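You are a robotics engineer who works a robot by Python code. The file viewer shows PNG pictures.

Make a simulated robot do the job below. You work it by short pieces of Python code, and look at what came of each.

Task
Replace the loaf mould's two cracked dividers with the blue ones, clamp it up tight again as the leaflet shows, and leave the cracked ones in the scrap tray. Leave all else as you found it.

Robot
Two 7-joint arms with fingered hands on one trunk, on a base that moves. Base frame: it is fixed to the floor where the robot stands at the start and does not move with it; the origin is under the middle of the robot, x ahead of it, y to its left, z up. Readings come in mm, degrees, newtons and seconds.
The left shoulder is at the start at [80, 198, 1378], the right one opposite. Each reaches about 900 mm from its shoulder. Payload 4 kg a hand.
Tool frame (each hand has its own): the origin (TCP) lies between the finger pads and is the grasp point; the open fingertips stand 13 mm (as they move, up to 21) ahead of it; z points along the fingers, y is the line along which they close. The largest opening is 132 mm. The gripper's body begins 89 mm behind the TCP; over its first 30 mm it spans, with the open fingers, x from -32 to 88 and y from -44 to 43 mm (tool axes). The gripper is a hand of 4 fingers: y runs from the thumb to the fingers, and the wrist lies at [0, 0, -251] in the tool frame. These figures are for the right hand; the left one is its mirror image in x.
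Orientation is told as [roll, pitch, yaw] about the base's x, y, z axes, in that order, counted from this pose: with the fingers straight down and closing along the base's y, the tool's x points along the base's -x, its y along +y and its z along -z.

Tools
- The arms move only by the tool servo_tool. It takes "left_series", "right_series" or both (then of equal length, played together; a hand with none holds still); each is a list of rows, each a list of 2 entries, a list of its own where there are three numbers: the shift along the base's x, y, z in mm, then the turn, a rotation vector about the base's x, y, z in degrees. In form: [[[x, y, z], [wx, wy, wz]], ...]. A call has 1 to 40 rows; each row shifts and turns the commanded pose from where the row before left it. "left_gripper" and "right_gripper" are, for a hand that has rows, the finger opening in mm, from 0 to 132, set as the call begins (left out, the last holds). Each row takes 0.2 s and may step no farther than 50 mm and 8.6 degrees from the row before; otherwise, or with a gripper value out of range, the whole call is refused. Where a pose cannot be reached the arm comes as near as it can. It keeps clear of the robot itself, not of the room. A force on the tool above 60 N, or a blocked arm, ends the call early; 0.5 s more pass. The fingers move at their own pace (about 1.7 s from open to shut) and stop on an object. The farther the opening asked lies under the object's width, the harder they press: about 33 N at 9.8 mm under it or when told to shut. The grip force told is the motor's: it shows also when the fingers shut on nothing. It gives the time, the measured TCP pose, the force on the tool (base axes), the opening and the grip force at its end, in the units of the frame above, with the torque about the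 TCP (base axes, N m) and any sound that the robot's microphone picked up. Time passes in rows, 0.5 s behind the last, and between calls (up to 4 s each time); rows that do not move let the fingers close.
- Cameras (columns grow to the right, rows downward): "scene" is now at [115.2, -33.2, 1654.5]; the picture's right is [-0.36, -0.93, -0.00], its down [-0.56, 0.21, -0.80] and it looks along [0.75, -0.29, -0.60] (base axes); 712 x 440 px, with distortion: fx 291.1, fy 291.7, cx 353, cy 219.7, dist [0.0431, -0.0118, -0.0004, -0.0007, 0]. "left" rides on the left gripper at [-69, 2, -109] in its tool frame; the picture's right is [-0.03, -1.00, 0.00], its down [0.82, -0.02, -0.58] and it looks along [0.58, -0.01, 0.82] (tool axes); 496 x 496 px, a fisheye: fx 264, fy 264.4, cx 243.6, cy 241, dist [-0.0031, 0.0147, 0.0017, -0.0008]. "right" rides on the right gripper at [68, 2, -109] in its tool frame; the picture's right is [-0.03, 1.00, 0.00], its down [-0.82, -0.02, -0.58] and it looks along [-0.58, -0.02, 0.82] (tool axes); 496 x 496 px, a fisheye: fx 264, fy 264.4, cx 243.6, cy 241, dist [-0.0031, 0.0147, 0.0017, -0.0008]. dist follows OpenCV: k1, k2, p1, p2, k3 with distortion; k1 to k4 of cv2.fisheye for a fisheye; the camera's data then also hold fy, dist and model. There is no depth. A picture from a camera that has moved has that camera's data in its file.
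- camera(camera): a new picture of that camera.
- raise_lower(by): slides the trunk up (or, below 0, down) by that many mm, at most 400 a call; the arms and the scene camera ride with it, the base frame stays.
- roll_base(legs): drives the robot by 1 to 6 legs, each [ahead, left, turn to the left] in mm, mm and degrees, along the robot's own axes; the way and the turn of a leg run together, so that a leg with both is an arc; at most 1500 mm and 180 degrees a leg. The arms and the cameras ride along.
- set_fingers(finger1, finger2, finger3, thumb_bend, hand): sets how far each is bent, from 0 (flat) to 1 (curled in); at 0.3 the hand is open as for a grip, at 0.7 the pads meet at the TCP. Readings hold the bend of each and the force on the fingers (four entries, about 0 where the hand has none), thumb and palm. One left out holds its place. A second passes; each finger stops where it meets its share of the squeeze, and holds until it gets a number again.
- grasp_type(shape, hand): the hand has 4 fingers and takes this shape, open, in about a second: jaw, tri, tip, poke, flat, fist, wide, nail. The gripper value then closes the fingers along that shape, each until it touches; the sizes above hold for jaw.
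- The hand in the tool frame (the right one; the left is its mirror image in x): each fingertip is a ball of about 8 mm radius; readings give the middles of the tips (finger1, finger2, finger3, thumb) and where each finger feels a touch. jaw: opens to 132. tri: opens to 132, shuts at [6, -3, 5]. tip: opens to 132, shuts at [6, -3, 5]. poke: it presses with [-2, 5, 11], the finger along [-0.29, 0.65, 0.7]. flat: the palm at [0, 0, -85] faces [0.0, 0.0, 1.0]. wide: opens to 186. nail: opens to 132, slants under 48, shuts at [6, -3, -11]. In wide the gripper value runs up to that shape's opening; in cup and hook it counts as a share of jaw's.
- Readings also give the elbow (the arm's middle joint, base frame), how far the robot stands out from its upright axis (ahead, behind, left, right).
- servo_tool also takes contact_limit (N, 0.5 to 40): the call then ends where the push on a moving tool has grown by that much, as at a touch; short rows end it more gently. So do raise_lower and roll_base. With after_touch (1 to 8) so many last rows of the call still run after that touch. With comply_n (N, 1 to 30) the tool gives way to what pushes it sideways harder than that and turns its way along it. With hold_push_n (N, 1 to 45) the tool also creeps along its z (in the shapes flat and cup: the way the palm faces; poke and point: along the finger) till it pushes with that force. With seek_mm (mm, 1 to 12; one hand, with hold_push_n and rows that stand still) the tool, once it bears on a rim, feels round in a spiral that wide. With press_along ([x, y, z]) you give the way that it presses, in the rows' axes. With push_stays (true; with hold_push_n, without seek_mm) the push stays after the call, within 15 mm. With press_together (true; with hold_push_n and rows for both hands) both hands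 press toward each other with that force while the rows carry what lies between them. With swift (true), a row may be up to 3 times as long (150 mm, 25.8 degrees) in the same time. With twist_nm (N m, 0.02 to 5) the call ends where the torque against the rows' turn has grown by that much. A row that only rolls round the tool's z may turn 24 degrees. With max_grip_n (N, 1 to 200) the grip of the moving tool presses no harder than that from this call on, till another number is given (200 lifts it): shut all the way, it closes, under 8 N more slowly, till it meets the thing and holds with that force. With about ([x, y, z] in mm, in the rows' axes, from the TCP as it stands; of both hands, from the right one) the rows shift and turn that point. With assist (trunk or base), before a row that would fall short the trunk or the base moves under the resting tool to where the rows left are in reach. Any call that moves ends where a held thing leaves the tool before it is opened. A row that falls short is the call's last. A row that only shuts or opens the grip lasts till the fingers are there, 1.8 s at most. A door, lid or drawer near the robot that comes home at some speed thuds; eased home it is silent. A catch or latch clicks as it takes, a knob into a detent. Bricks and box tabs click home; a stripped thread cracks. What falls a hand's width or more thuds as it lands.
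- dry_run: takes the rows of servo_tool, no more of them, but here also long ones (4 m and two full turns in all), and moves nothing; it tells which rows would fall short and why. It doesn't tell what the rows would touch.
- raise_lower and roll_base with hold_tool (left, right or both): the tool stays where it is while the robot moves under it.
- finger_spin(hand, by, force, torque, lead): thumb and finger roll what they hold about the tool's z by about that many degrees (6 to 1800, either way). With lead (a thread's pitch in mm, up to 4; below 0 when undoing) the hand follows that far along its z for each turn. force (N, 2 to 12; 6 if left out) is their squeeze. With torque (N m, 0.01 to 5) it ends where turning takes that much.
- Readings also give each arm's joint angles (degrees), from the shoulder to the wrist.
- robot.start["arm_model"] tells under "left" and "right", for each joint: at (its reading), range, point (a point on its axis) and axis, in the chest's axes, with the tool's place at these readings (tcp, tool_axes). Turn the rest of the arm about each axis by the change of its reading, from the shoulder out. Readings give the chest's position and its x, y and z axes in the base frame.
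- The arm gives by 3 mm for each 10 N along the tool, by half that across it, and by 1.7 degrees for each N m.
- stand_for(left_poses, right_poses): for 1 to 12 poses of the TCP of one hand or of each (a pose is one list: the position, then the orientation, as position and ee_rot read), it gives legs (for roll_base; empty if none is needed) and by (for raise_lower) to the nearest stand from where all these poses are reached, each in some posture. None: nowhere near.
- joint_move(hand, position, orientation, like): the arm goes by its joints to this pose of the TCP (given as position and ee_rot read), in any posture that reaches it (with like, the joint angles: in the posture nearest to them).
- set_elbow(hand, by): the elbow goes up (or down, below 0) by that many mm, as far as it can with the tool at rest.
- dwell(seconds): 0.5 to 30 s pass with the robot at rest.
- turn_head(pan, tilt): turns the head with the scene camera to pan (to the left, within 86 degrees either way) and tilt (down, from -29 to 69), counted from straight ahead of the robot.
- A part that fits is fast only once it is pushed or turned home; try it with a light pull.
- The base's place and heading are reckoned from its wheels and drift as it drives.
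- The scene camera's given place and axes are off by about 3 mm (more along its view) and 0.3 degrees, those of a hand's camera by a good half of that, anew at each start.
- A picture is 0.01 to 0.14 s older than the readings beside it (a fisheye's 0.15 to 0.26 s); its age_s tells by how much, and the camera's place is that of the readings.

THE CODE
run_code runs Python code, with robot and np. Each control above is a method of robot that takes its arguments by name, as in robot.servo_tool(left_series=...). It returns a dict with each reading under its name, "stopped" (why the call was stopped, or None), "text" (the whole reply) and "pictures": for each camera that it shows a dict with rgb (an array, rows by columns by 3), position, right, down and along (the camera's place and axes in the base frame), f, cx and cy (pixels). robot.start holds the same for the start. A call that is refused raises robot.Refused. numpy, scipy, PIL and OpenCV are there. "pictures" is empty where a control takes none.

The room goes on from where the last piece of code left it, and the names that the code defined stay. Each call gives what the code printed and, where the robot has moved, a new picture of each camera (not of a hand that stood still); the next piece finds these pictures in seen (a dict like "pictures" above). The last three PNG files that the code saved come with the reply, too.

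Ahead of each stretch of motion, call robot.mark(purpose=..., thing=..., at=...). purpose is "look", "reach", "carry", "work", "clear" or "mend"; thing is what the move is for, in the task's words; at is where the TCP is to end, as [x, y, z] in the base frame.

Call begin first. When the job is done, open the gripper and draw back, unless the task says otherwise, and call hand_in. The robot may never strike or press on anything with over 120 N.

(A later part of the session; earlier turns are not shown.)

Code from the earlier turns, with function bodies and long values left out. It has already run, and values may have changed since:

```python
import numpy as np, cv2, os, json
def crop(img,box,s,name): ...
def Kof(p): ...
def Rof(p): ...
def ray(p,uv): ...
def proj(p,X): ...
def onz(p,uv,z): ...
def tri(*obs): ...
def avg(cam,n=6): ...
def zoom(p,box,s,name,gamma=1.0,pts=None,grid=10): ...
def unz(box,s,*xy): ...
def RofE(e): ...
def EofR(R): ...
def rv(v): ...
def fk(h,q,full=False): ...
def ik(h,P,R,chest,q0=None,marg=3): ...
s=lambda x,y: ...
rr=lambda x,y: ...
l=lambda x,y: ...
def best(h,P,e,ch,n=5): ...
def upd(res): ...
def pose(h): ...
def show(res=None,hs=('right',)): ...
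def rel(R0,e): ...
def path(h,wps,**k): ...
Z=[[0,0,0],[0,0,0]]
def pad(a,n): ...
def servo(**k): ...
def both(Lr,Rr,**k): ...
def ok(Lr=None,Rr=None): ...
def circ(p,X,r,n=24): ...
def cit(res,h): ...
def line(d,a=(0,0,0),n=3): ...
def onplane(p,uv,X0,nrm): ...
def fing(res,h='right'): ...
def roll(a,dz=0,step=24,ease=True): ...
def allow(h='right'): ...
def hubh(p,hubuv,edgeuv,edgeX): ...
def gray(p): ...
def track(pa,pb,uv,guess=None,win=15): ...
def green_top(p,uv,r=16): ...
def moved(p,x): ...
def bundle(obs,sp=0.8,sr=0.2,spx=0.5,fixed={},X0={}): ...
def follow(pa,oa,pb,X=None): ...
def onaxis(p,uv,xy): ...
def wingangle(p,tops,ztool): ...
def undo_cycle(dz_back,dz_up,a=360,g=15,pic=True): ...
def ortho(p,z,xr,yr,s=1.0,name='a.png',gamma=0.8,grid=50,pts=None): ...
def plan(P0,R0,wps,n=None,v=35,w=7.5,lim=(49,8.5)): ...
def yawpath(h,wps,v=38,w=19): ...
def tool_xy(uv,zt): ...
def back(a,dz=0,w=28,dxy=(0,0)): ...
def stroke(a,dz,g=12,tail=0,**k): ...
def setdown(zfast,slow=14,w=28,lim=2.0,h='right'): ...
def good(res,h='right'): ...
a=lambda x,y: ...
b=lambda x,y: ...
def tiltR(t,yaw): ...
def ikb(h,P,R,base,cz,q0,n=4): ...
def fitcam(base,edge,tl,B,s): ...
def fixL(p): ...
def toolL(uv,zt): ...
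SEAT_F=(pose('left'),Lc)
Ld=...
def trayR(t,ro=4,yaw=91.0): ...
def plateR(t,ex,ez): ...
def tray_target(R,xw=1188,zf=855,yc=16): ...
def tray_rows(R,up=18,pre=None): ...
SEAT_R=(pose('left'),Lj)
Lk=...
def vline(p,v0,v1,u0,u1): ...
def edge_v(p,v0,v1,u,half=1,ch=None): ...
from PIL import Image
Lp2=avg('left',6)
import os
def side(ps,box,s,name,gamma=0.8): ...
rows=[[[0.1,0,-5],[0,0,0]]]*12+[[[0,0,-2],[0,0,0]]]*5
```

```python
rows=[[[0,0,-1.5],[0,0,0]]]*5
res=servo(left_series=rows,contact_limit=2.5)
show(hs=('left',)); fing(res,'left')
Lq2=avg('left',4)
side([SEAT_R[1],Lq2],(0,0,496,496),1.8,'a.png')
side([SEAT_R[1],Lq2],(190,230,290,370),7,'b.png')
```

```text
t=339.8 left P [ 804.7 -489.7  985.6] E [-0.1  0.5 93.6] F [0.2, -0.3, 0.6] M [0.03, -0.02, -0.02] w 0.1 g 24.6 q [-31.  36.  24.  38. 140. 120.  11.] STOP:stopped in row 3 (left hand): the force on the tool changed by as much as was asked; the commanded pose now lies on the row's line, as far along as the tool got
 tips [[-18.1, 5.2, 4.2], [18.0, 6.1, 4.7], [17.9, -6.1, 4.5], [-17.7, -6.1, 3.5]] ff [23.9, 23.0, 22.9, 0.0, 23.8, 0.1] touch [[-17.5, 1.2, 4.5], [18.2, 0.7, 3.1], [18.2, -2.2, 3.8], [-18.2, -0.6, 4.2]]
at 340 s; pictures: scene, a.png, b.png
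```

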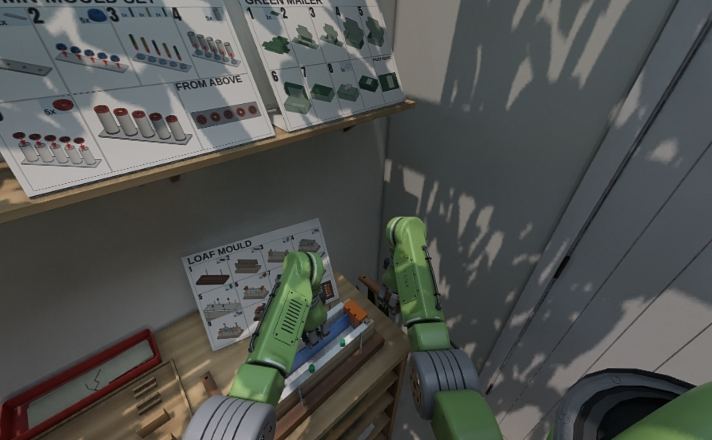

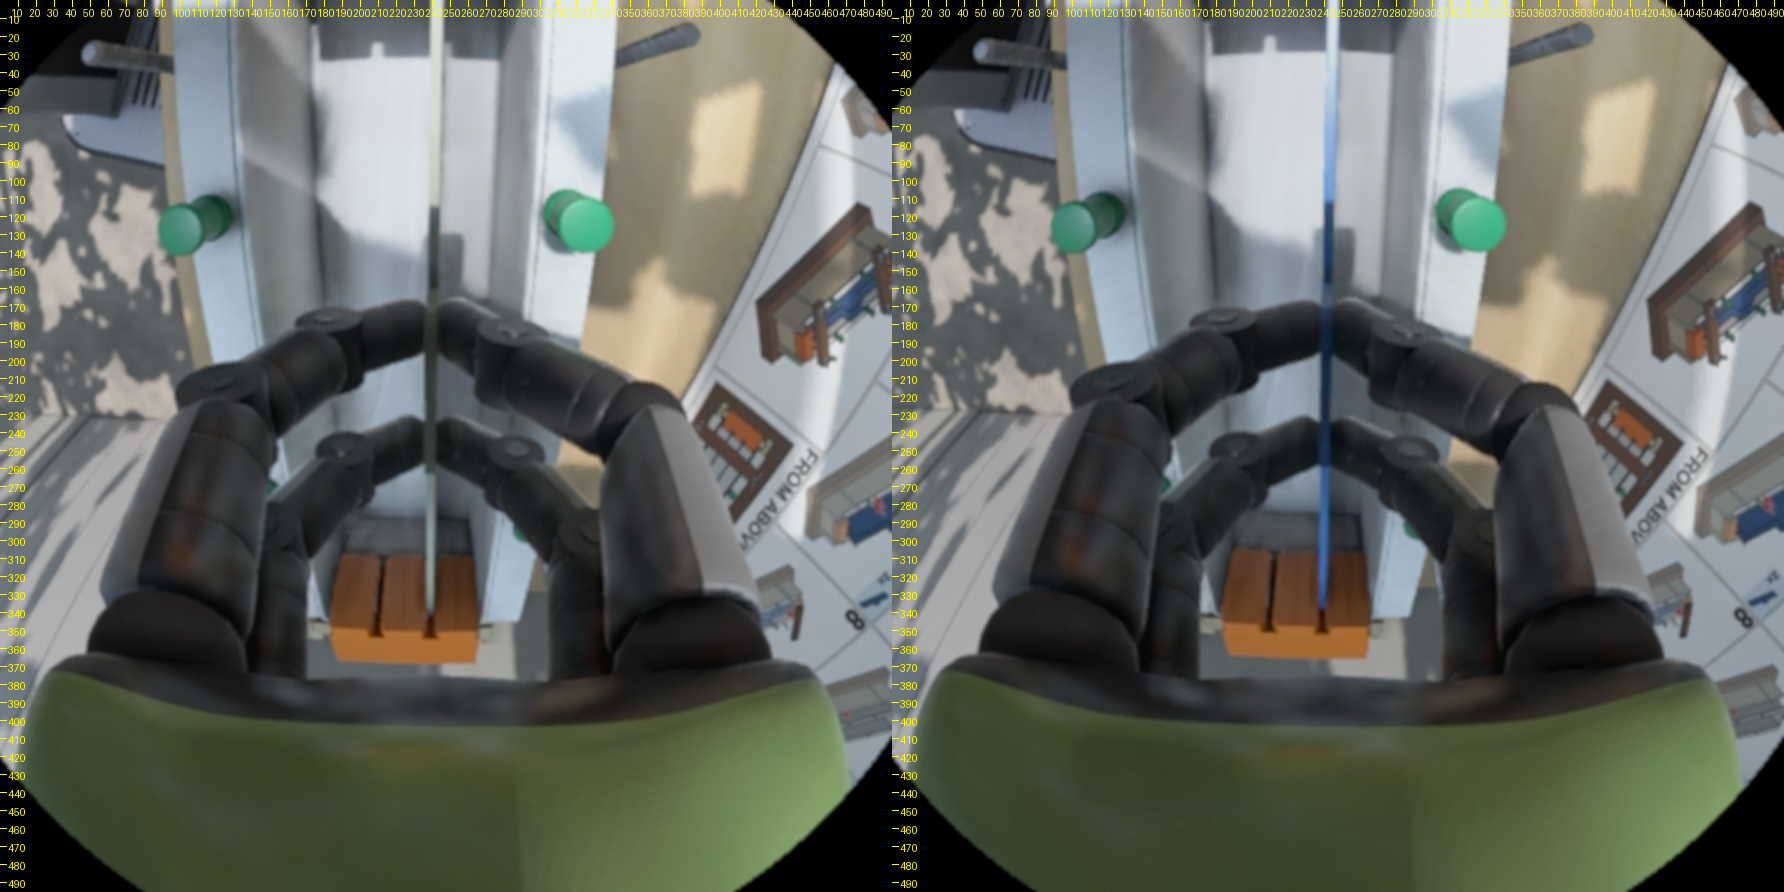

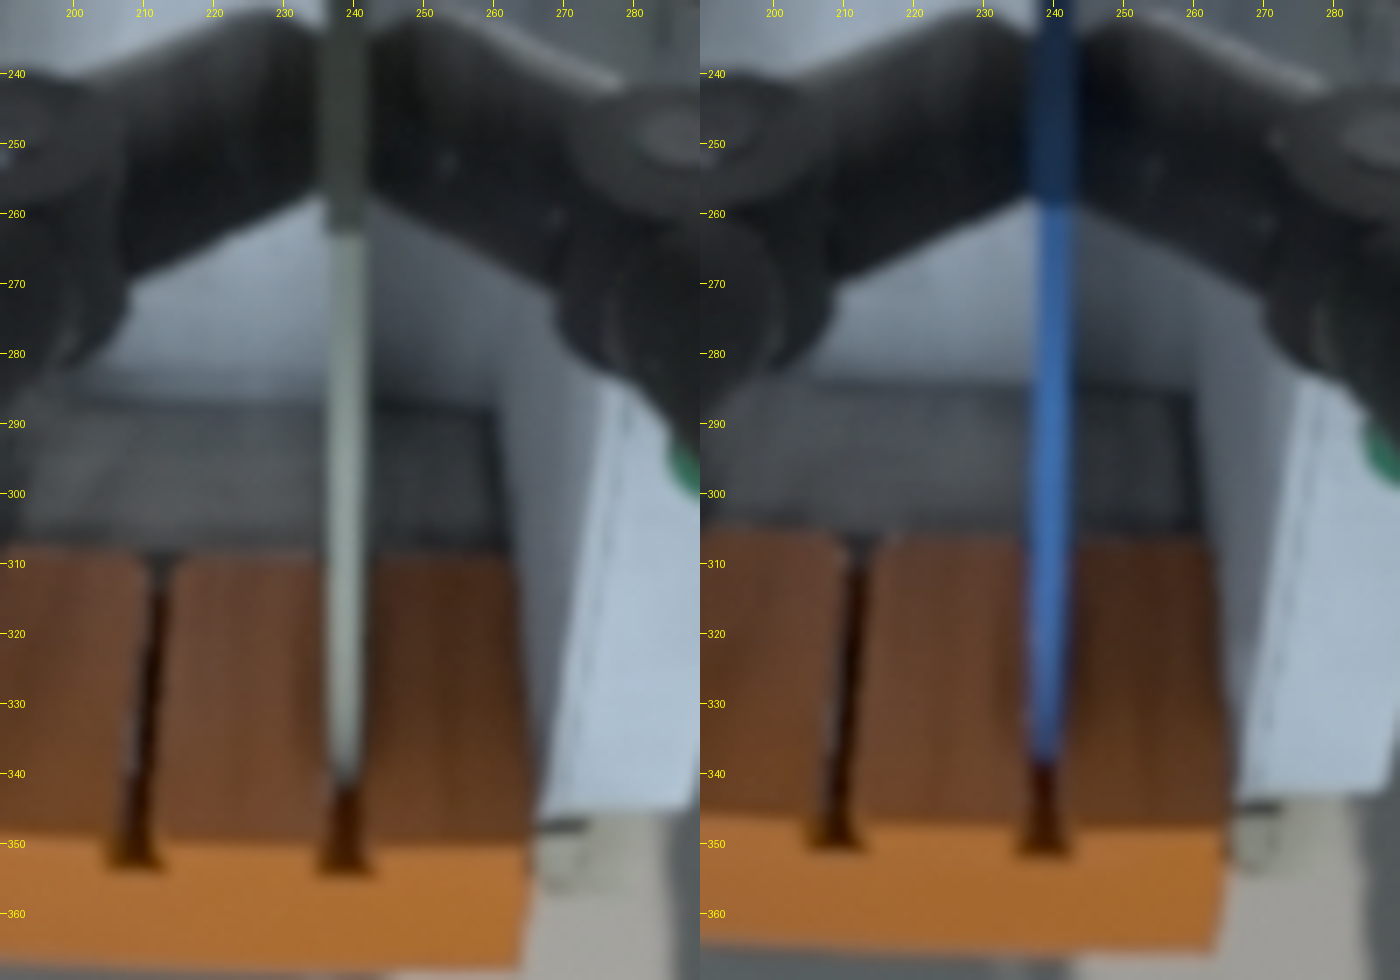

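```python
SEAT_B1=(pose('left'),Lq2)
P,R=pose('left')
rows=[Z,Z]+path('left',[(P+[0,0,22],R),((808,-455,1030),[0,0,93.3]),((830,-260,1035),[0,0,93]),((830,-60,1025),[0,0,92]),((785,125,1000),[-2,0,91.5]),((771.5,150.5,978),[-2.4,0,91.4])],v=45)
print(len(rows))
if ok(Lr=rows):
    robot.mark(purpose='clear',thing='blue divider',at=[804,-490,1010])
    res=servo(left_series=rows[:4],left_gripper=14) if False else None
    robot.mark(purpose='reach',thing='second blue divider',at=[772,150,954])
    res=servo(left_series=rows,left_gripper=14)
    show(hs=('left',))
    Lr_=avg('left',4)
    zoom(Lr_,(0,0,496,496),2,'a.png',gamma=0.8,grid=50)
```

```text
20
t=345.1 left P [771.2 151.6 979.6] E [-2.3  0.  91.8] F [-0.4, 0.3, -0.5] M [-0.01, 0.04, 0.01] w 16.3 g 0.0 q [ 50. -20.  70.  55. 135. 129. -76.]
at 345 s; pictures: scene, left, a.png
```

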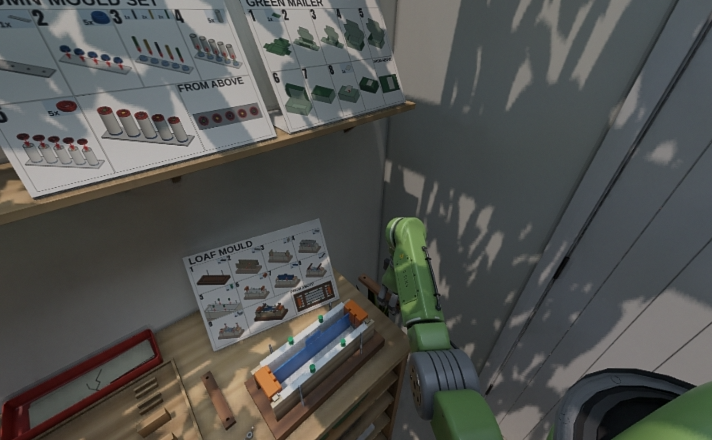

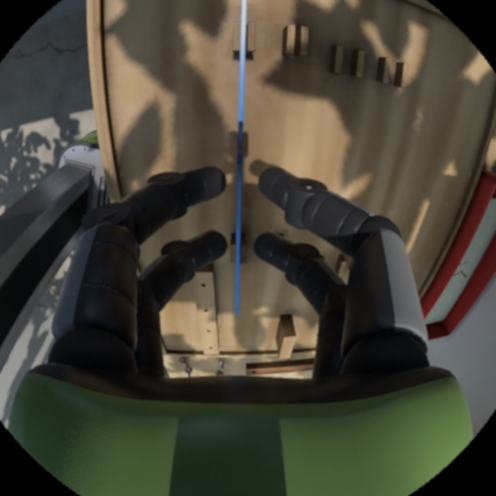

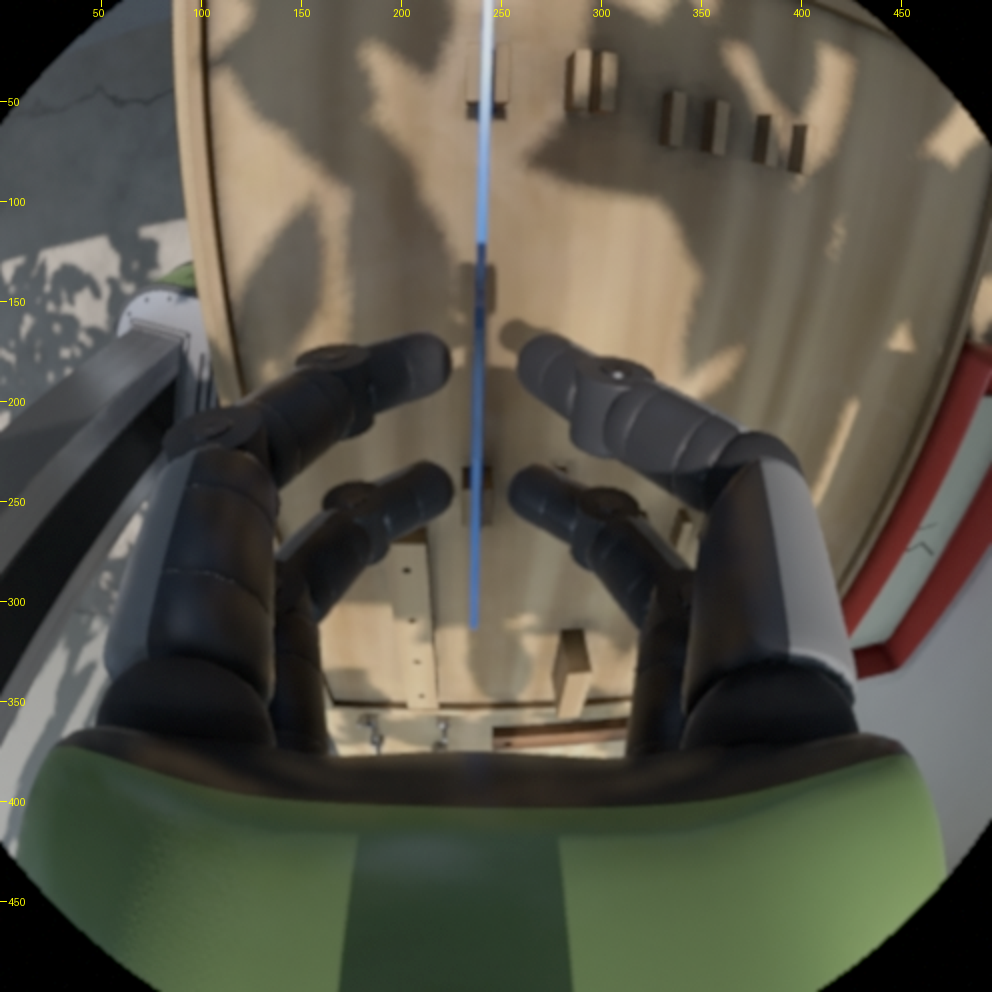

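```python
zoom(Lr_,(200,110,280,260),7,'a.png',gamma=0.6)
zoom(Lr_,(200,270,280,330),7,'b.png',gamma=0.6)
Sc=avg('scene',4)
zoom(Sc,(230,280,400,440),6,'c.png',gamma=0.7)
print(toolL([(243,5),(240,110)],51), toolL([(236.5,313)],51))
```

```text
[[-108.24    1.4    51.  ]
 [ -45.13    1.66   51.  ]] [[130.87   2.06  51.  ]]
at 345 s; pictures: a.png, b.png, c.png
```

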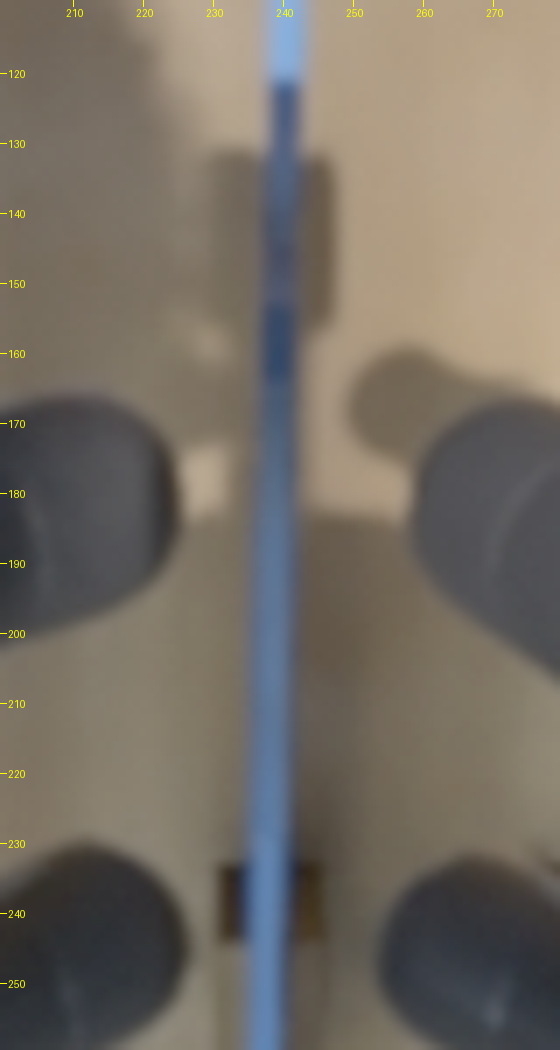

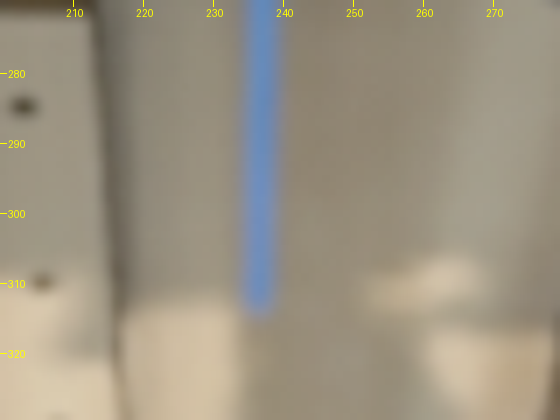

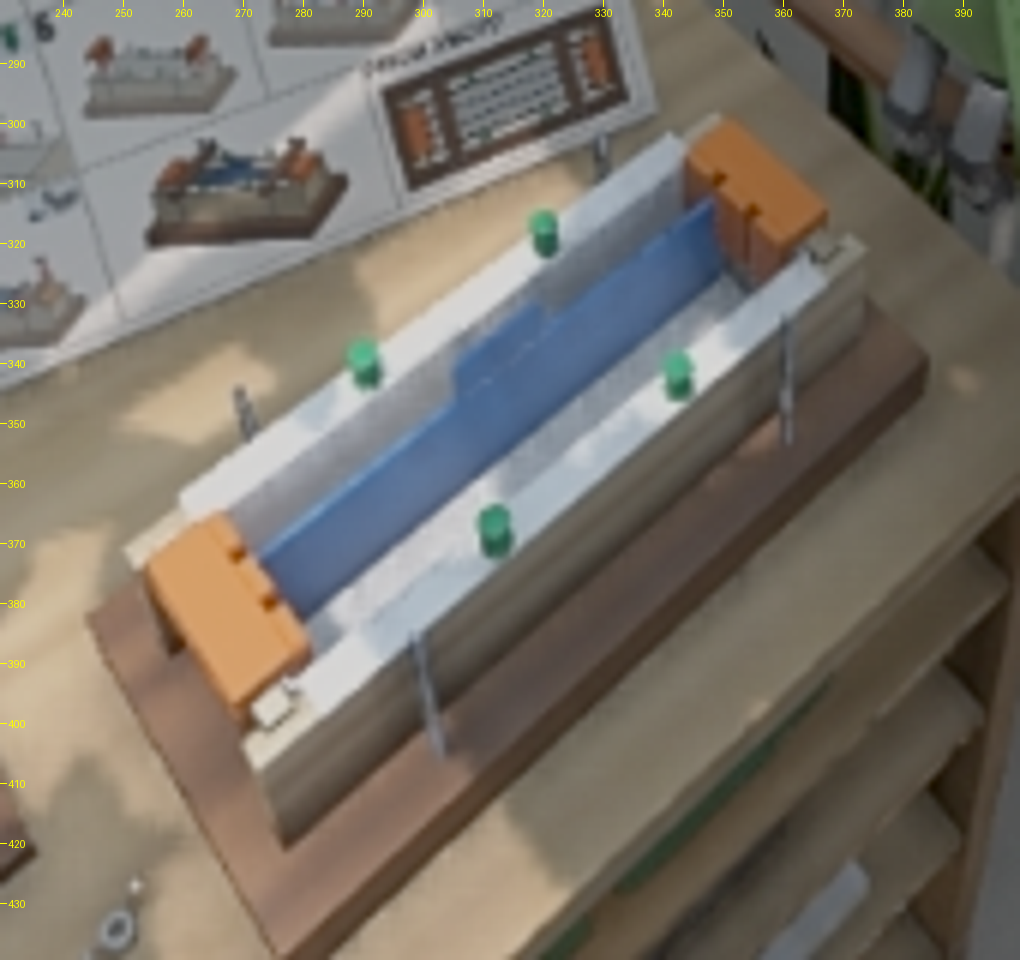

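```python
for zt in (20,23,26,29):
    print(zt, toolL([(239.2,164),(237.8,229.5)],zt)[:,:2].ravel(), toolL([(239.4,153),(236.5,314)],zt+25)[:,:2].ravel())
print('held #1')
for zt in (-4,-2,0,2):
    print(zt, toolL([(241,157),(239.8,259)],zt)[:,:2].ravel(), toolL([(239,339)],zt+25)[:,:2].ravel())
print('old rear')
for zt in (-6,-4,-2,0,2):
    print(zt, toolL([(241,160),(239.8,263.3)],zt)[:,:2].ravel(), toolL([(239,341.5)],zt+25)[:,:2].ravel())
side([SEAT_F[1],SEAT_R[1],Lq2],(215,130,265,200),10,'a.png',gamma=0.45)
```

```text
20 [-21.44   1.33  17.84   1.52] [-19.97   1.47 124.93   2.  ]
23 [-20.43   1.35  19.78   1.54] [-19.1    1.49 128.66   2.03]
26 [-19.41   1.36  21.71   1.56] [-18.22   1.51 132.38   2.05]
29 [-18.4    1.38  23.65   1.58] [-17.35   1.52 136.11   2.08]
held #1
-4 [-32.58   0.52  20.02   0.14] [130.17  -0.52]
-2 [-31.96   0.52  21.65   0.13] [133.2   -0.54]
0 [-31.35   0.52  23.29   0.12] [136.23  -0.56]
2 [-30.73   0.52  24.92   0.11] [139.26  -0.58]
old rear
-6 [-31.93   0.5   21.17   0.11] [131.14  -0.55]
-4 [-31.29   0.49  22.86   0.1 ] [134.23  -0.57]
-2 [-30.65   0.49  24.55   0.09] [137.33  -0.59]
0 [-30.01   0.49  26.24   0.08] [140.42  -0.6 ]
2 [-29.37   0.49  27.93   0.07] [143.51  -0.62]
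at 345 s; pictures: a.png
```

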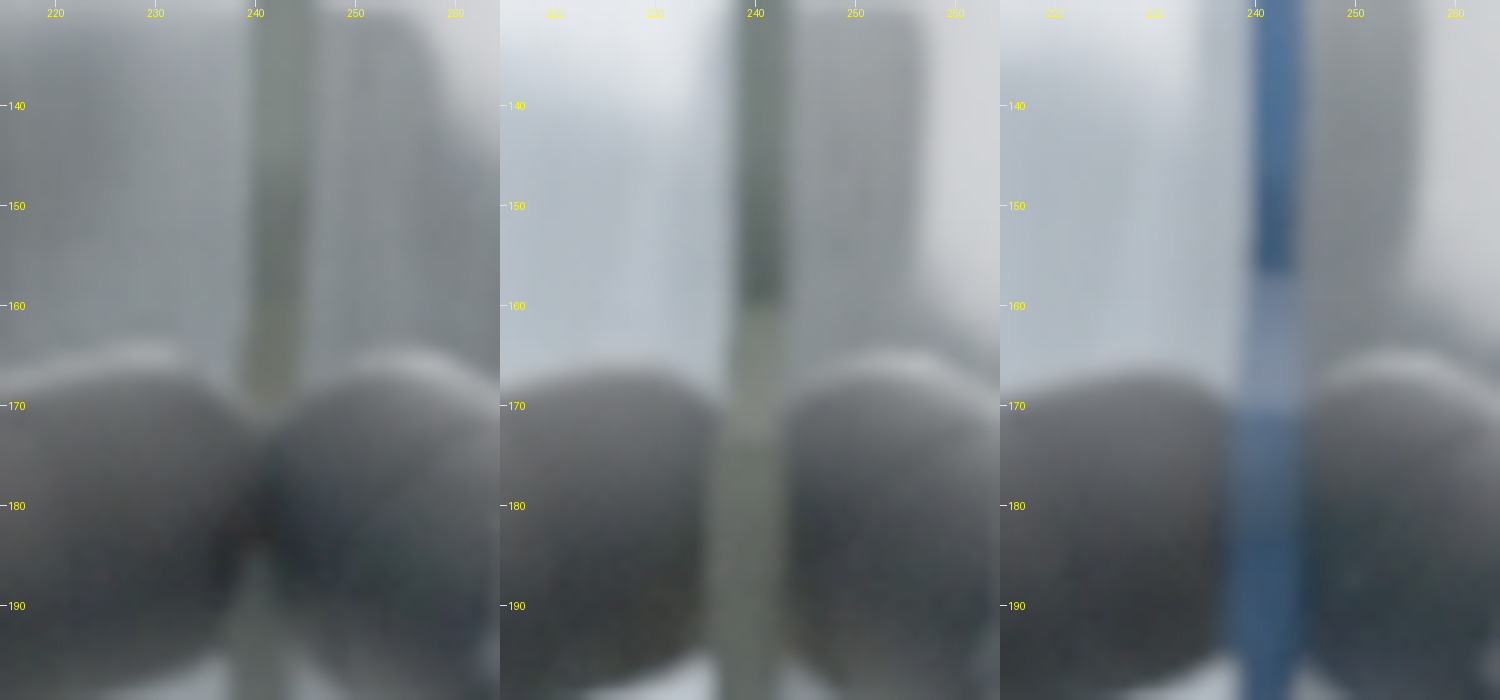

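```python
P,R=pose('left')
d=R@np.array([0,1.2,28.3])
print(P+d)
rows=line(d,(0,0,0),4)
if ok(Lr=rows):
    res=servo(left_series=rows,contact_limit=4)
    show(hs=('left',))
    if not res['stopped']:
        res=servo(left_series=[Z,Z],left_gripper=0,max_grip_n=25)
        show(hs=('left',)); fing(res,'left')
        Ls=avg('left',4)
        side([Lq2,Ls],(215,140,265,350),5,'a.png',gamma=0.5)
```

```text
[771.14 151.6  951.27]
t=347.4 left P [772.8 151.  949. ] E [-2.2 -0.3 91.8] F [0.3, 0.9, 0.2] M [-0.03, 0.03, 0.02] w 16.3 g 0.0 q [ 50. -19.  65.  56. 138. 123. -73.] 
t=349.0 left P [772.8 151.  948.8] E [-2.2 -0.3 91.8] F [-1.2, -0.1, 0.1] M [-0.01, -0.01, 0.0] w 0.3 g 25.4 q [ 50. -19.  65.  56. 138. 123. -73.] 
 tips [[-18.6, 5.5, 2.8], [17.6, 6.0, 4.4], [17.7, -6.3, 4.9], [-17.6, -6.2, 4.0]] ff [21.9, 23.2, 22.5, 0.0, 22.2, 0.0] touch [[-18.0, 1.5, 3.6], [18.5, 0.9, 5.0], [17.4, -2.4, 4.7], [-17.3, -2.2, 4.7]]
at 349 s; pictures: scene, left, a.png
```

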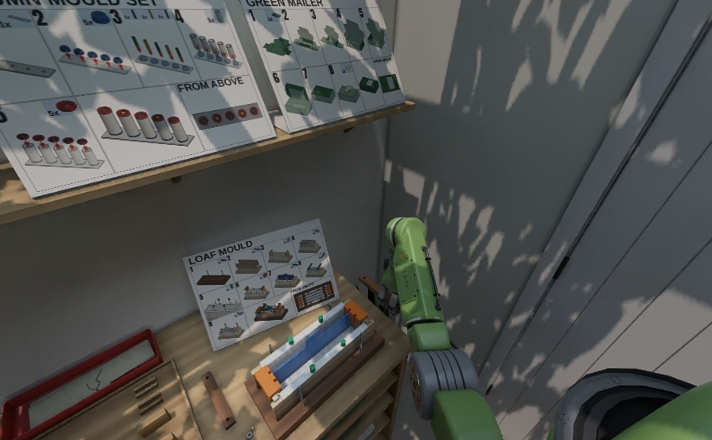

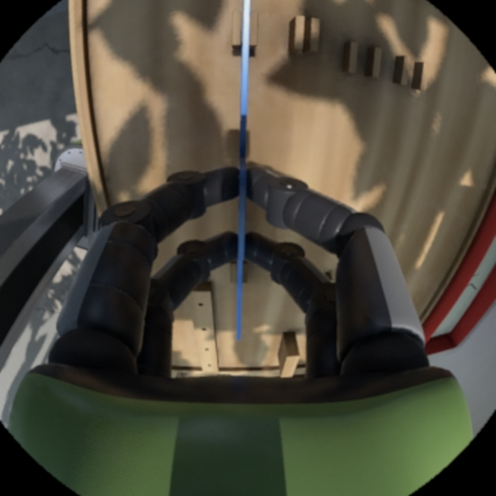

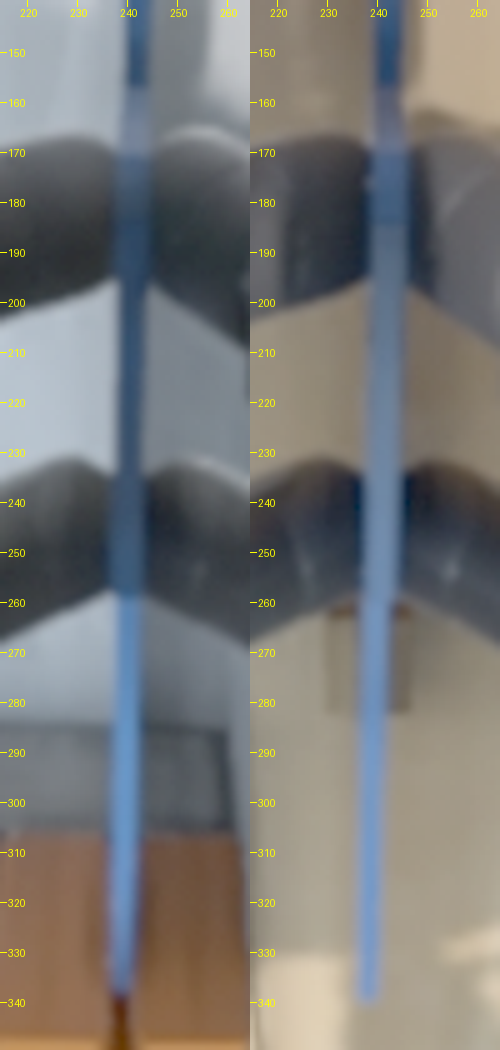

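```python
P,R=pose('left')
cands=[[(P-R[:,2]*32,R),((815,100,1035),[-1,0,92]),((845,-60,1096),[0,0,92.5]),((822,-260,1110),[0,0,93]),((781,-465,1106),[0,0,93.4]),((779.0,-491,1092),[0,0,93.5])],
       [(P-R[:,2]*32,R),((830,100,1035),[-1,0,92]),((865,-60,1096),[0,0,92.5]),((835,-260,1110),[0,0,93]),((783,-465,1106),[0,0,93.4]),((779.0,-491,1092),[0,0,93.5])]]
for c in cands:
    rows=path('left',c,v=40)
    print(len(rows),np.round([np.linalg.norm(r[0]) for r in rows]))
    if ok(Lr=rows):
        robot.mark(purpose='carry',thing='second blue divider',at=[779,-491,986])
        res=servo(left_series=rows+[Z])
        show(hs=('left',)); fing(res,'left')
        Lt=avg('left',6)
        side([Ld,Lt],(0,0,496,496),1.6,'a.png')
        side([Ld,Lt],(190,230,290,370),7,'b.png')
        side([Ld,Lt],(190,0,310,130),6,'c.png')
        break
```

```text
21 [16. 26. 40. 40. 36. 39. 40. 39. 37. 37. 38. 38. 38. 38. 38. 39. 39. 38. 36. 28. 16.]
t=354.4 left P [ 779.  -491.9 1095.1] E [-0.3  0.1 93.1] F [-0.5, -0.1, -0.3] M [-0.01, 0.04, -0.01] w 0.3 g 25.7 q [-33.  30.  47.  33. 126. 140.  -0.] 
 tips [[-18.6, 5.5, 2.8], [17.6, 6.0, 4.4], [17.7, -6.3, 4.9], [-19.3, -5.9, 3.8]] ff [21.9, 23.1, 22.9, 0.0, 22.1, 0.1] touch [[-18.6, 1.1, 3.4], [19.0, 0.8, 5.1], [17.7, -1.6, 4.7], [-18.9, -2.3, 3.6]]
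at 354 s; pictures: scene, left, a.png, b.png, c.png
```

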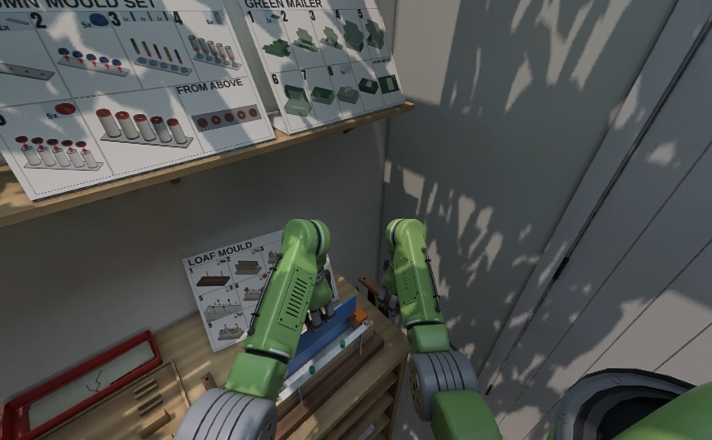

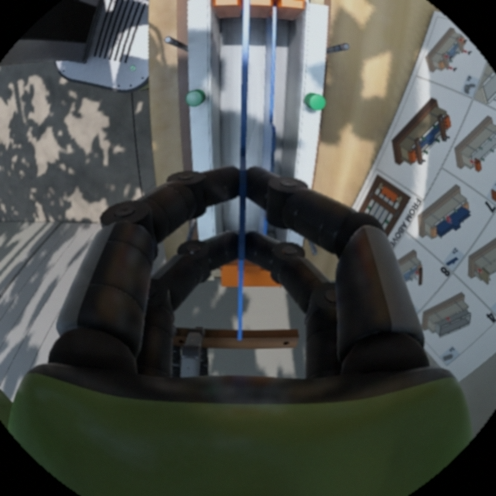

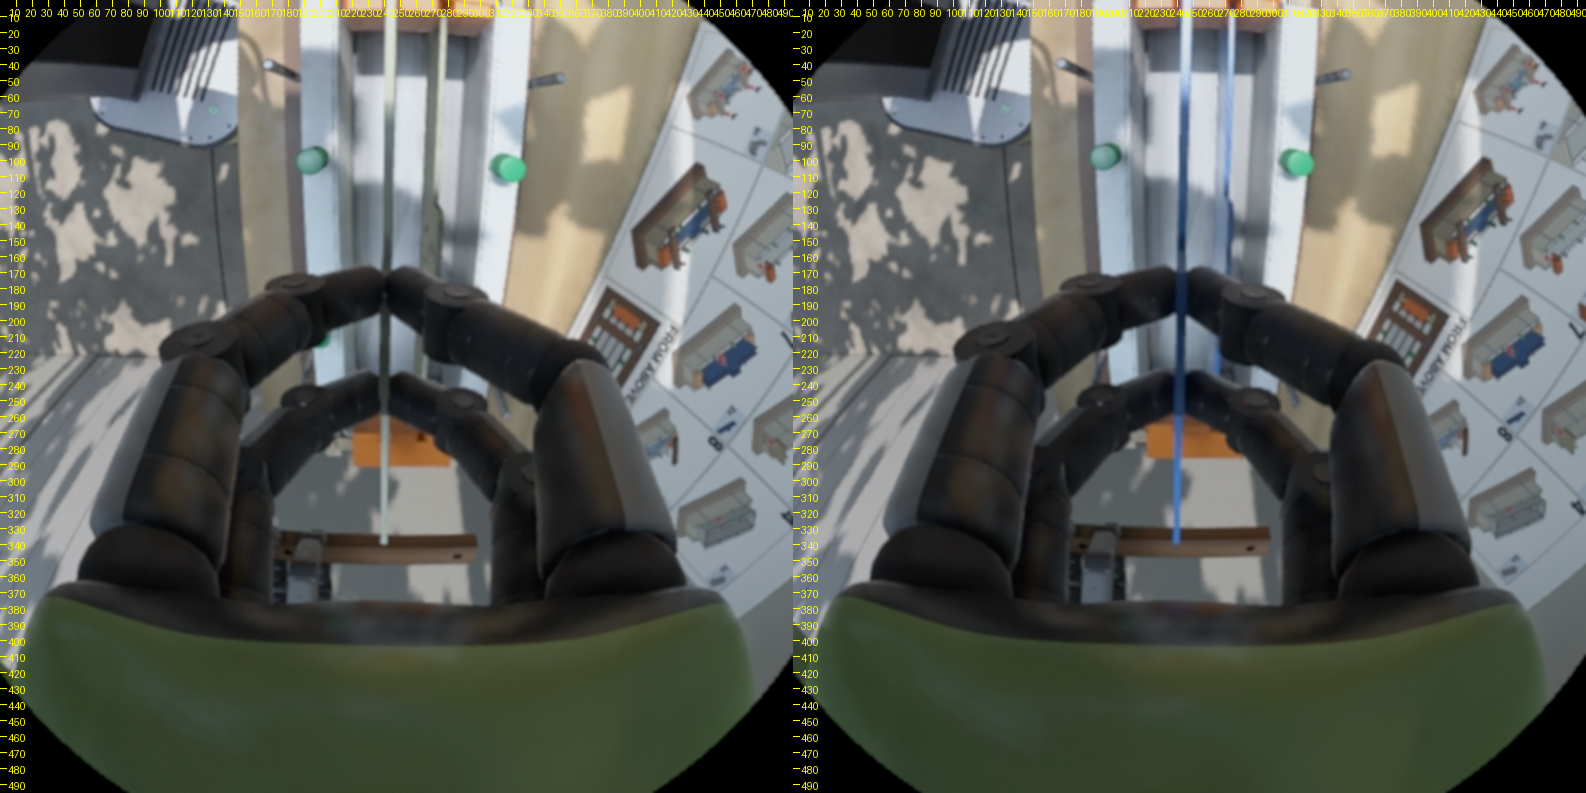

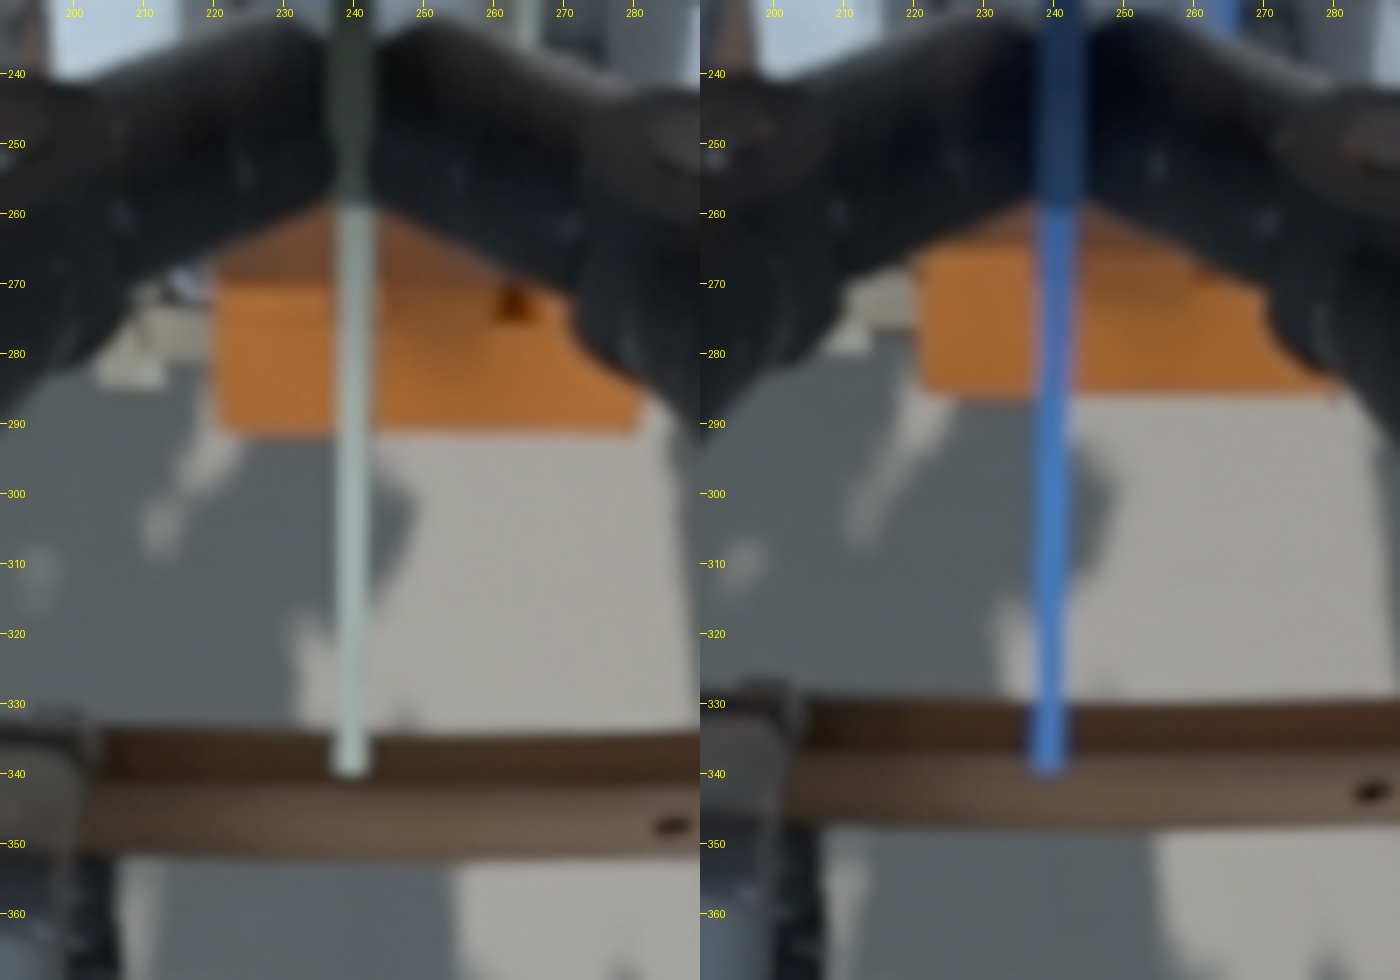

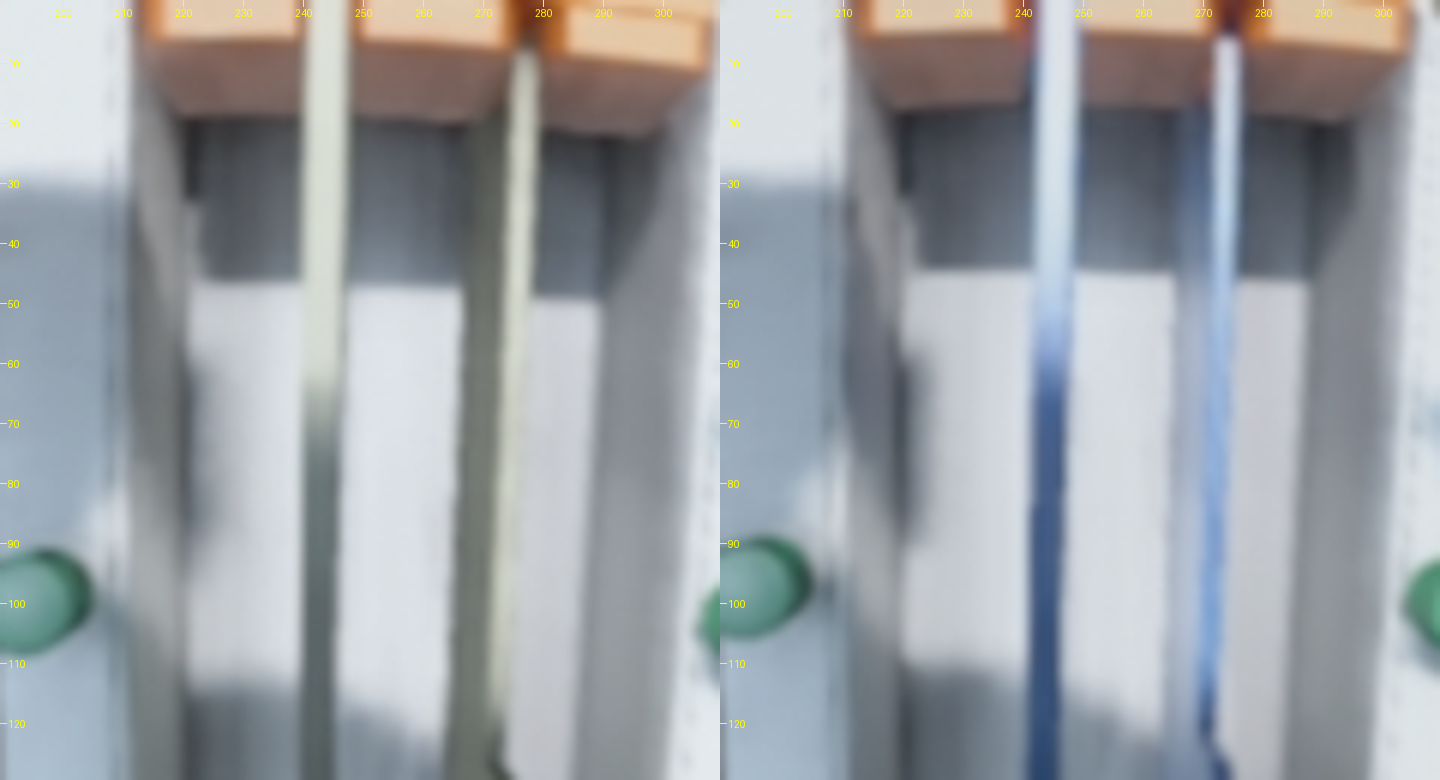

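```python
rows=line([-1.4,1.0,-6],[0,0,0.6],2)+[[[0,0,-2.5],[0,0,0]]]*6+[[[0,0,-5],[0,0,0]]]*15+[[[0,0,-2],[0,0,0]]]*9
if ok(Lr=rows):
    res=servo(left_series=rows,contact_limit=3)
    show(hs=('left',)); fing(res,'left')
    Lu=avg('left',4)
    side([SEAT_F[1],Lu],(0,0,496,496),1.8,'a.png')
    side([SEAT_F[1],Lu],(190,230,290,370),7,'b.png')
```

```text
t=360.9 left P [ 778.1 -489.8  990.2] E [-0.2  0.  94.1] F [-0.2, 0.2, -0.7] M [-0.02, -0.02, 0.02] w 0.4 g 25.0 q [-33.  29.  30.  39. 138. 122.  12.] STOP:stopped in row 30 (left hand): the force on the tool changed by as much as was asked; the commanded pose now lies on the row's line, as far along as the tool got
 tips [[-18.6, 5.5, 2.8], [17.6, 6.0, 4.4], [17.7, -6.3, 4.9], [-19.3, -5.9, 3.8]] ff [22.4, 23.2, 23.4, 0.1, 22.5, 0.1] touch [[-18.2, 1.5, 4.4], [18.0, 1.5, 5.0], [17.6, -2.4, 5.3], [-18.2, -2.3, 3.7]]
at 361 s; pictures: scene, left, a.png, b.png
```

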